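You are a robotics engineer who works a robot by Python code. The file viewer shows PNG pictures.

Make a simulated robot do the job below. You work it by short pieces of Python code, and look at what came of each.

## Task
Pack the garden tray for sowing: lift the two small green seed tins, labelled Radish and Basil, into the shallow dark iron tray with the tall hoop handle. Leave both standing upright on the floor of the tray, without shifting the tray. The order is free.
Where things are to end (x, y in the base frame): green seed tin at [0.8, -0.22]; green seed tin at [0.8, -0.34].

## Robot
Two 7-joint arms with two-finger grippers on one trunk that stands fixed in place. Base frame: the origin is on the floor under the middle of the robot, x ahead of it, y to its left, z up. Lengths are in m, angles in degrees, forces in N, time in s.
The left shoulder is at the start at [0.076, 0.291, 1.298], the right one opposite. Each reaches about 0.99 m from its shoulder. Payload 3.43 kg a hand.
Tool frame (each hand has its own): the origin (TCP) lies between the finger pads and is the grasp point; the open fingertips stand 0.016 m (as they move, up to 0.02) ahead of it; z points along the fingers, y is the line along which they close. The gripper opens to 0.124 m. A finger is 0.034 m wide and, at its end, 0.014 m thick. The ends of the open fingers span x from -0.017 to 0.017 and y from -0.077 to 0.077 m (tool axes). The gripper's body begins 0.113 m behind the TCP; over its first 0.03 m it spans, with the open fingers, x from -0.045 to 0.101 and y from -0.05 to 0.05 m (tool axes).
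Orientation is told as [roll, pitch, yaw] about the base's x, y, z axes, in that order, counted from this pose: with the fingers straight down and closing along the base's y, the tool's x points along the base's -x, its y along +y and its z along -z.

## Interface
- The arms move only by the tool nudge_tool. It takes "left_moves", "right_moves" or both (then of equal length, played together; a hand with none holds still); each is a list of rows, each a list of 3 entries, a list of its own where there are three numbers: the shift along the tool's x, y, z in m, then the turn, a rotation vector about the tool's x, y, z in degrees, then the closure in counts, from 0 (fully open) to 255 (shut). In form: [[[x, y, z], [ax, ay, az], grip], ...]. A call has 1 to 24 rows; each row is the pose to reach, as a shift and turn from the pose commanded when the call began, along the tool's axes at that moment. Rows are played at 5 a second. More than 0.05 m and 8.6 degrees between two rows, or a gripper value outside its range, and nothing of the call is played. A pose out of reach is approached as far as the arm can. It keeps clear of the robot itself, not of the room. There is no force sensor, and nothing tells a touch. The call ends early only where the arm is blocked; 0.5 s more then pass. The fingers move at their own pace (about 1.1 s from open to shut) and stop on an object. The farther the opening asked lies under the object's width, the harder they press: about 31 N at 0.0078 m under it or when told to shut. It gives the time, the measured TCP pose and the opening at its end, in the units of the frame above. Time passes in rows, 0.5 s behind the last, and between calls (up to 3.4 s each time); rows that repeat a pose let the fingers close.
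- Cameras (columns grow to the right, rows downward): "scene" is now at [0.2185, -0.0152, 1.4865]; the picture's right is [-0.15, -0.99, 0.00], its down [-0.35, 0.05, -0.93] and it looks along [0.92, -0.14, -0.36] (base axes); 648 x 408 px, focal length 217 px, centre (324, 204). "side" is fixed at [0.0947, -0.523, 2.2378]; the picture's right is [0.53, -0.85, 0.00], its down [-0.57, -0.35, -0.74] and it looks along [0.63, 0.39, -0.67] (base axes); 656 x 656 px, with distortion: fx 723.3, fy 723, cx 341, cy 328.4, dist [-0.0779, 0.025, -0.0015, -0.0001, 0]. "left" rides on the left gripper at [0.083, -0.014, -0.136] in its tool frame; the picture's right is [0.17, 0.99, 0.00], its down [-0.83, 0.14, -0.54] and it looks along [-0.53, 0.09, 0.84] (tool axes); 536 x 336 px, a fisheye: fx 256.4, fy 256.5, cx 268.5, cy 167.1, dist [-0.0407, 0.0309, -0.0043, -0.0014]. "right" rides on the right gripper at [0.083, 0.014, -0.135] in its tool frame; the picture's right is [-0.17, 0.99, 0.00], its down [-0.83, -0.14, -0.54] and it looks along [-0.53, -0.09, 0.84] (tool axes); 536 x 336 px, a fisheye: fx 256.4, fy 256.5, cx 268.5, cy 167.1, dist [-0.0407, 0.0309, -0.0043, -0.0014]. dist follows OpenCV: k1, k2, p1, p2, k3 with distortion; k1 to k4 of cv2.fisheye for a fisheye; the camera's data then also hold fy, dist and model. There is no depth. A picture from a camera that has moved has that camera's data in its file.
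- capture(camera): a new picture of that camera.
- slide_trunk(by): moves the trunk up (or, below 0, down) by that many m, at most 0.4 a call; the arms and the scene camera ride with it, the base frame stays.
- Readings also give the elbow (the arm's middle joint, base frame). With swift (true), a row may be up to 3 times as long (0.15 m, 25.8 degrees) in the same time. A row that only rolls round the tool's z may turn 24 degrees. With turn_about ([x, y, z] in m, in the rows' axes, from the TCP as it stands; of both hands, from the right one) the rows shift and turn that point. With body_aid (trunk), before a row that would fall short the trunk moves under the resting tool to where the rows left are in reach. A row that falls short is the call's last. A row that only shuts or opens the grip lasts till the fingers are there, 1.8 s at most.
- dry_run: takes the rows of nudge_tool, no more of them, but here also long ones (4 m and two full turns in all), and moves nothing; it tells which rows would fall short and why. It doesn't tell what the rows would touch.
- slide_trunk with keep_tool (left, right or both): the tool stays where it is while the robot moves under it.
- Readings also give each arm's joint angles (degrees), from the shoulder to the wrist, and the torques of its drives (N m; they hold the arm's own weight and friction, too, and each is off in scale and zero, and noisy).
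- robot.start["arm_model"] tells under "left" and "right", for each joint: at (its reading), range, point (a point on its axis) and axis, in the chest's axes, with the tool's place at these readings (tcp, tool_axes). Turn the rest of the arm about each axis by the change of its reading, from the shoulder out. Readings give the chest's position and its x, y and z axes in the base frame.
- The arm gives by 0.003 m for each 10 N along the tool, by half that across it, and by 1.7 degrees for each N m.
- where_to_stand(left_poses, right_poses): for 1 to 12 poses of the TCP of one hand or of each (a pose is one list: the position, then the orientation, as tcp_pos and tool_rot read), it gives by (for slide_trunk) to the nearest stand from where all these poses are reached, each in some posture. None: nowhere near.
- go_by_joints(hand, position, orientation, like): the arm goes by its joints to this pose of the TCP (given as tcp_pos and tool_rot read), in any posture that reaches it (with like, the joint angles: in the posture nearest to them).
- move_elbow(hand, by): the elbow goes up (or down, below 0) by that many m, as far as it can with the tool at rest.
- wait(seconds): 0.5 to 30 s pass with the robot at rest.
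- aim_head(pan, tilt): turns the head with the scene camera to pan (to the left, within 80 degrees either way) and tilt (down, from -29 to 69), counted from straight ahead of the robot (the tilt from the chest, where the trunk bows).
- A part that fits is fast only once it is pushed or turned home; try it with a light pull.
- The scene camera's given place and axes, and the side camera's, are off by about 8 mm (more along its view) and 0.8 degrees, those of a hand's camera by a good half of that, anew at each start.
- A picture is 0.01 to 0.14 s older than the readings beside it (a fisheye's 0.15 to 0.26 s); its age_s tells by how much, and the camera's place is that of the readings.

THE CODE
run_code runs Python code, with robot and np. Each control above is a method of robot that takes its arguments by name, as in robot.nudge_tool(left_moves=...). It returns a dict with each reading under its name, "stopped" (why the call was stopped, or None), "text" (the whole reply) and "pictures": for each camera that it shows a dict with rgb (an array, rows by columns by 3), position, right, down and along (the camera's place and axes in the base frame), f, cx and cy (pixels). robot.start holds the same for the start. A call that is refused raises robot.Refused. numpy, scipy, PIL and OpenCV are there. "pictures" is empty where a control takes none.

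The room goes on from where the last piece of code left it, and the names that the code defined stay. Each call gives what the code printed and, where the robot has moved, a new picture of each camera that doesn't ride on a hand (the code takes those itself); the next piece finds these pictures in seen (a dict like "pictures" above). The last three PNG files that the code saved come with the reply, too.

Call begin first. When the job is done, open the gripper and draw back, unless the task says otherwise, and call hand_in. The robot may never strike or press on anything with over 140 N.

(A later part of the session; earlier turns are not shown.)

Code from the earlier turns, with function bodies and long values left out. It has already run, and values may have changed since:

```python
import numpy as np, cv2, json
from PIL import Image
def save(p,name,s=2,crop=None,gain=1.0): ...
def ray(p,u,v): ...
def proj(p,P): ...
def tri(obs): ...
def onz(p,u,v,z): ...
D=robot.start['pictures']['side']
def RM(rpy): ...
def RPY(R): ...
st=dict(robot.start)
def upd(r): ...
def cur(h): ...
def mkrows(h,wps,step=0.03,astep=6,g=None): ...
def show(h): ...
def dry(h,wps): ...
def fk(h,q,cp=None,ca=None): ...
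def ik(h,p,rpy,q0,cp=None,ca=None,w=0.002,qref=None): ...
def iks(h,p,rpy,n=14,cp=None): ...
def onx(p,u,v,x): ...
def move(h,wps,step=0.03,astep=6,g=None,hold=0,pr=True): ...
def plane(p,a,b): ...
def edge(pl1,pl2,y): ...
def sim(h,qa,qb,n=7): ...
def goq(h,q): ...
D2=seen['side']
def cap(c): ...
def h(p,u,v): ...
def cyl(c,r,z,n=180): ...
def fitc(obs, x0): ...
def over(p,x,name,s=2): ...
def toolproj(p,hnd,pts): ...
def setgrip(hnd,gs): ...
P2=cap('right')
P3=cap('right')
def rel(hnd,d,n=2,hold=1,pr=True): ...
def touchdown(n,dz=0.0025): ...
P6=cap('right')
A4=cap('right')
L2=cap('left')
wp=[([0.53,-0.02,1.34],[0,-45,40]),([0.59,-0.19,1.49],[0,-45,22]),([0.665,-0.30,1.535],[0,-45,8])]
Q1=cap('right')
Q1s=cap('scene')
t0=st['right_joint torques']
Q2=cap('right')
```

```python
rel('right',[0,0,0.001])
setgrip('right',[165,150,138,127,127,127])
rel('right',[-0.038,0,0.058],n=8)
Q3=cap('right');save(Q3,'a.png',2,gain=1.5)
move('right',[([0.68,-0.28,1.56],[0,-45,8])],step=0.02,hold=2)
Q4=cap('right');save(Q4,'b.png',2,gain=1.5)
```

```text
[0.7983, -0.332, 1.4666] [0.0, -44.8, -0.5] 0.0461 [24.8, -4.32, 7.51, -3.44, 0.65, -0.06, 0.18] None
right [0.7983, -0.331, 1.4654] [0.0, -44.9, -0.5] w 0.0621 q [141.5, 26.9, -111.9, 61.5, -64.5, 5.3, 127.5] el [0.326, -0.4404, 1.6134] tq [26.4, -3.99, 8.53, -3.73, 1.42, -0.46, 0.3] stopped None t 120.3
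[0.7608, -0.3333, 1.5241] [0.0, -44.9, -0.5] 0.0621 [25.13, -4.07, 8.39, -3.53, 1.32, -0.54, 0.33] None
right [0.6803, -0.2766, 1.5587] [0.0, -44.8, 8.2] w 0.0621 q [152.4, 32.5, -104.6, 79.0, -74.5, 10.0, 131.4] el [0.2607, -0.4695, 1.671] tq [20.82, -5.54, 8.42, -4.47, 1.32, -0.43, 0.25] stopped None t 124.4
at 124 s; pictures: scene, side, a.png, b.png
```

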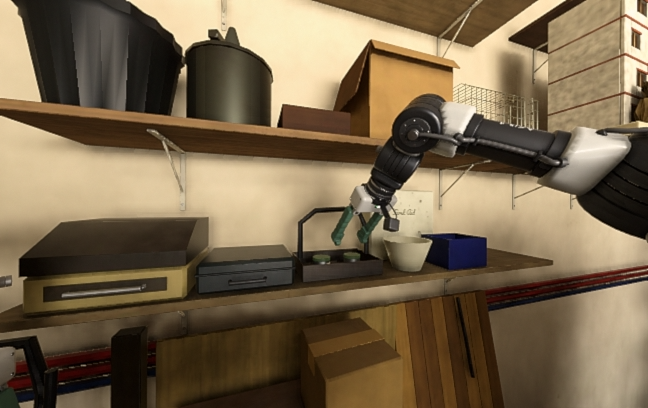

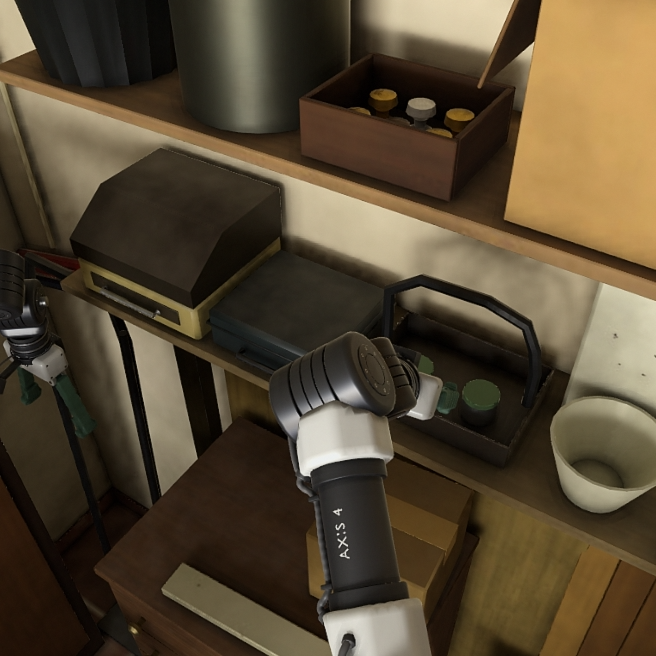

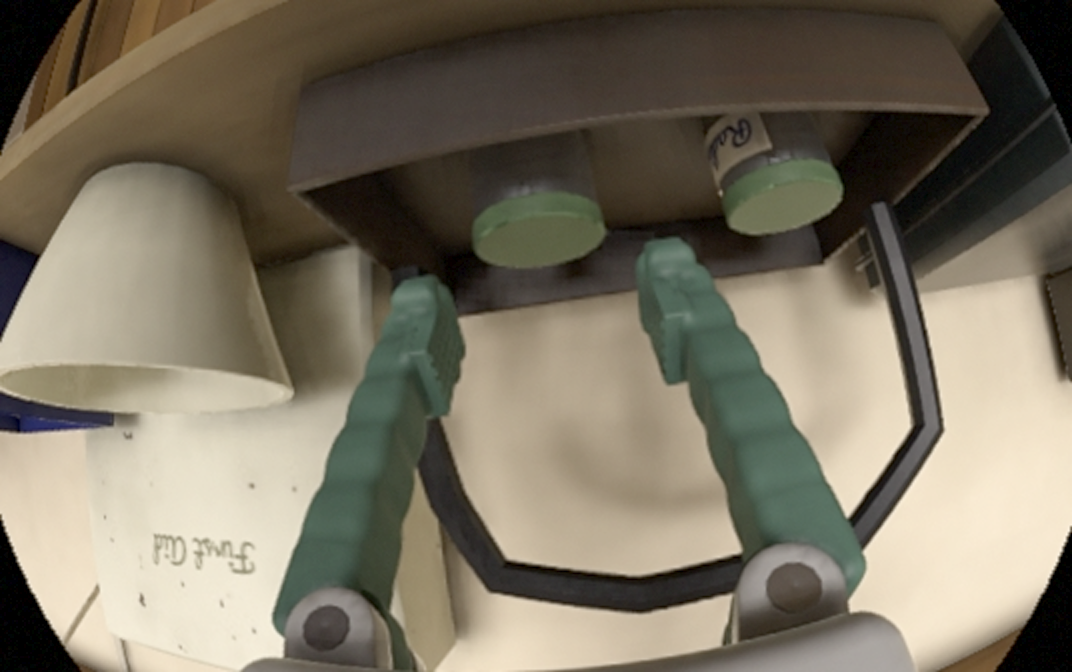

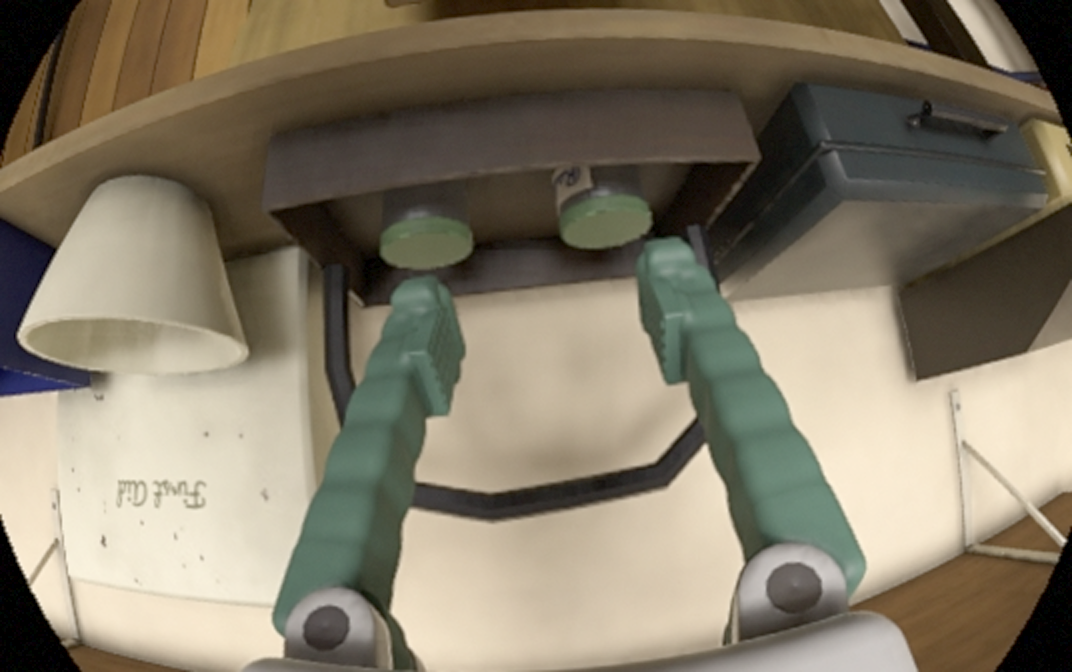

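```python
print('Basil top',tri([h(Q3,540,242),h(Q4,427,250)]),'Radish top',tri([h(Q3,785,206),h(Q4,607,228)]))
wp=[([0.57,-0.19,1.48],[0,-45,25]),([0.52,-0.12,1.38],[0,-45,35])]
dry('right',wp)
move('right',wp,step=0.025,hold=1)
setgrip('right',[0,0])
upd(robot.aim_head(pan=-12,tilt=15))
upd(robot.wait(seconds=2))
F=cap('side')
a=D['rgb'][250:480,330:580];b=F['rgb'][250:480,330:580]
im=np.hstack([a,b,np.clip(np.abs(a.astype(int)-b.astype(int))*4,0,255).astype(np.uint8)])
im=cv2.resize(im,None,fx=2,fy=2,interpolation=cv2.INTER_CUBIC);Image.fromarray((255*(im/255.)**(1/1.5)).astype(np.uint8)).save('a.png')
Image.fromarray(np.clip(np.abs(D2['rgb'].astype(int)-F['rgb'].astype(int))*4,0,255).astype(np.uint8)).save('b.png')
```

```text
Basil top (array([ 0.7816, -0.3278,  1.4851]), [0.0003, 0.0003]) Radish top (array([ 0.7857, -0.2273,  1.4809]), [0.0003, 0.0003])
every row is in reach
right [0.5185, -0.1219, 1.3792] [-0.1, -45.0, 35.1] w 0.0621 q [140.7, 41.9, -95.9, 127.3, -61.3, -3.1, 146.9] el [0.2769, -0.5219, 1.598] tq [17.25, -3.28, 9.28, -4.75, 1.09, -0.55, 0.25] stopped None t 127.5
right [0.5188, -0.1217, 1.3791] [-0.1, -45.0, 35.1] w 0.1237 q [140.7, 41.9, -95.9, 127.2, -61.3, -3.1, 146.8] el [0.2746, -0.5256, 1.5986] tq [18.06, -3.52, 9.45, -4.53, 1.02, -0.64, 0.28] stopped None t 128.7
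at 132 s; pictures: scene, side, a.png, b.png
```

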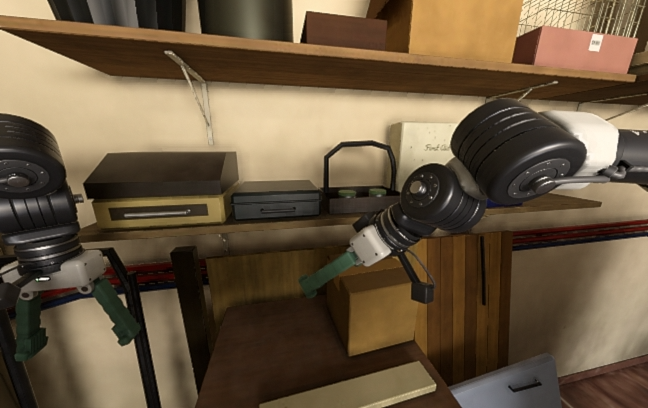

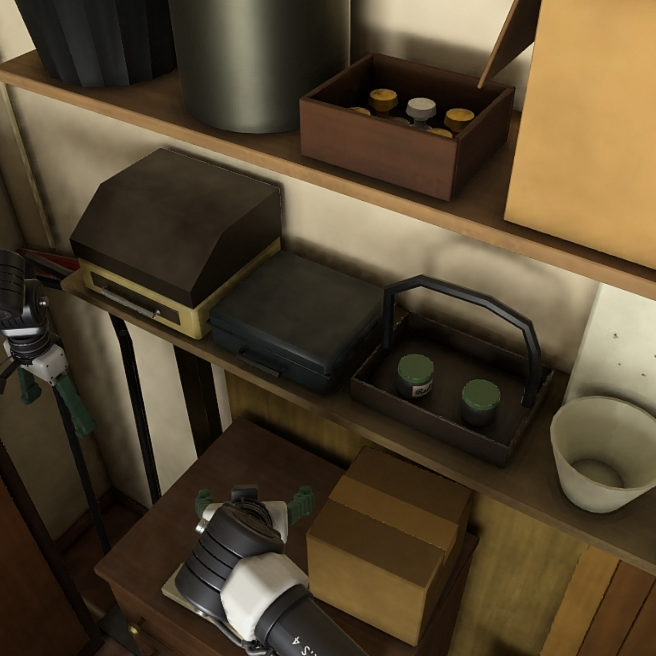

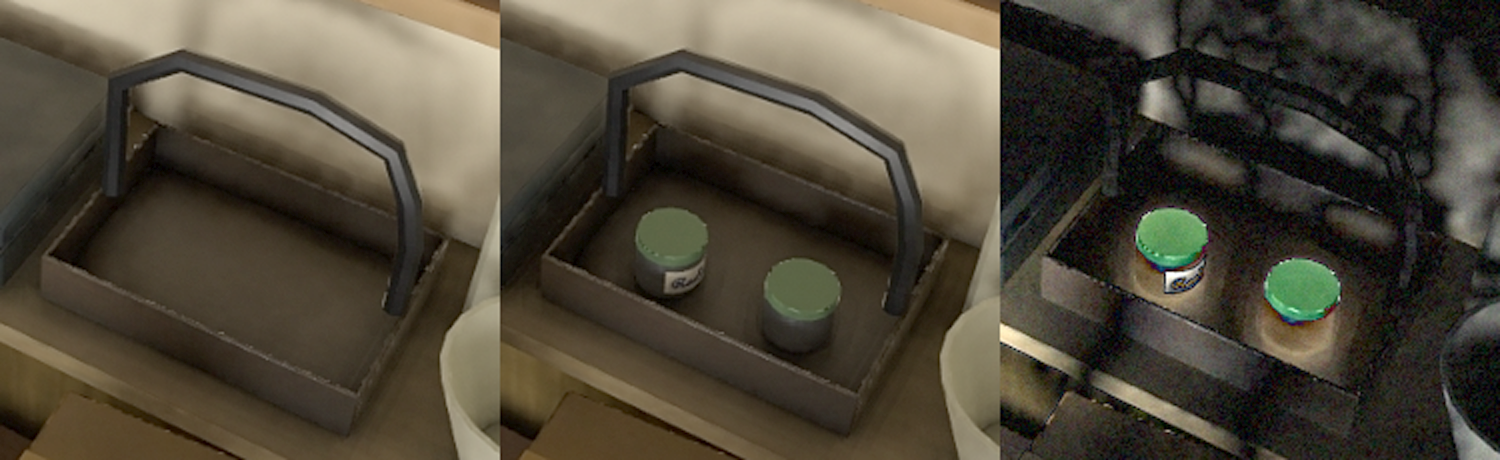

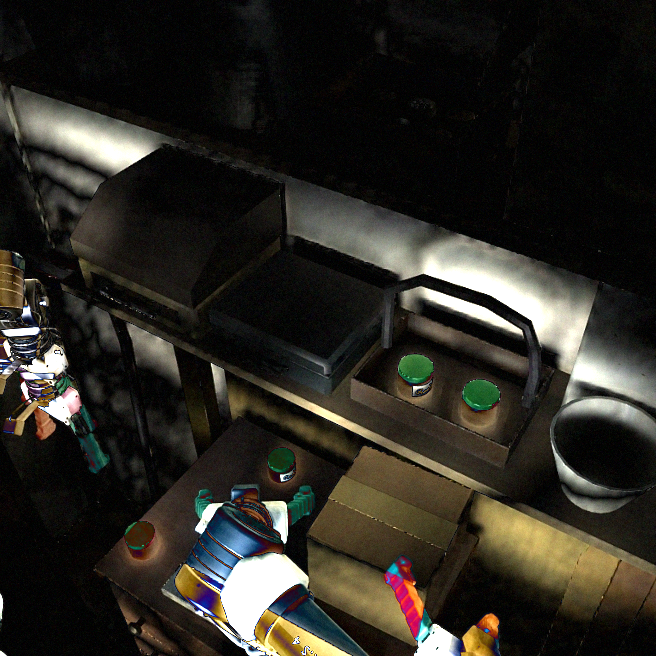

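```python
print('Radish',onz(F,415.5,366.5,1.482),tri([h(Q3,785,206),h(Q4,607,228),h(Q1,767,188),(F,415.5,366.5)]))
print('Basil',onz(F,481,392,1.482),tri([h(Q3,540,242),h(Q4,427,250),(F,481,392)]))
```

```text
Radish [ 0.7971 -0.2181  1.482 ] (array([ 0.8042, -0.2189,  1.4732]), [0.0008, 0.0042, 0.0004, 0.004])
Basil [ 0.8004 -0.3219  1.482 ] (array([ 0.797 , -0.3271,  1.4804]), [0.0027, 0.0035, 0.006])
at 132 s; pictures: none, as the robot has not moved
```

Request:
hand_in()

```text
Handed in.
```

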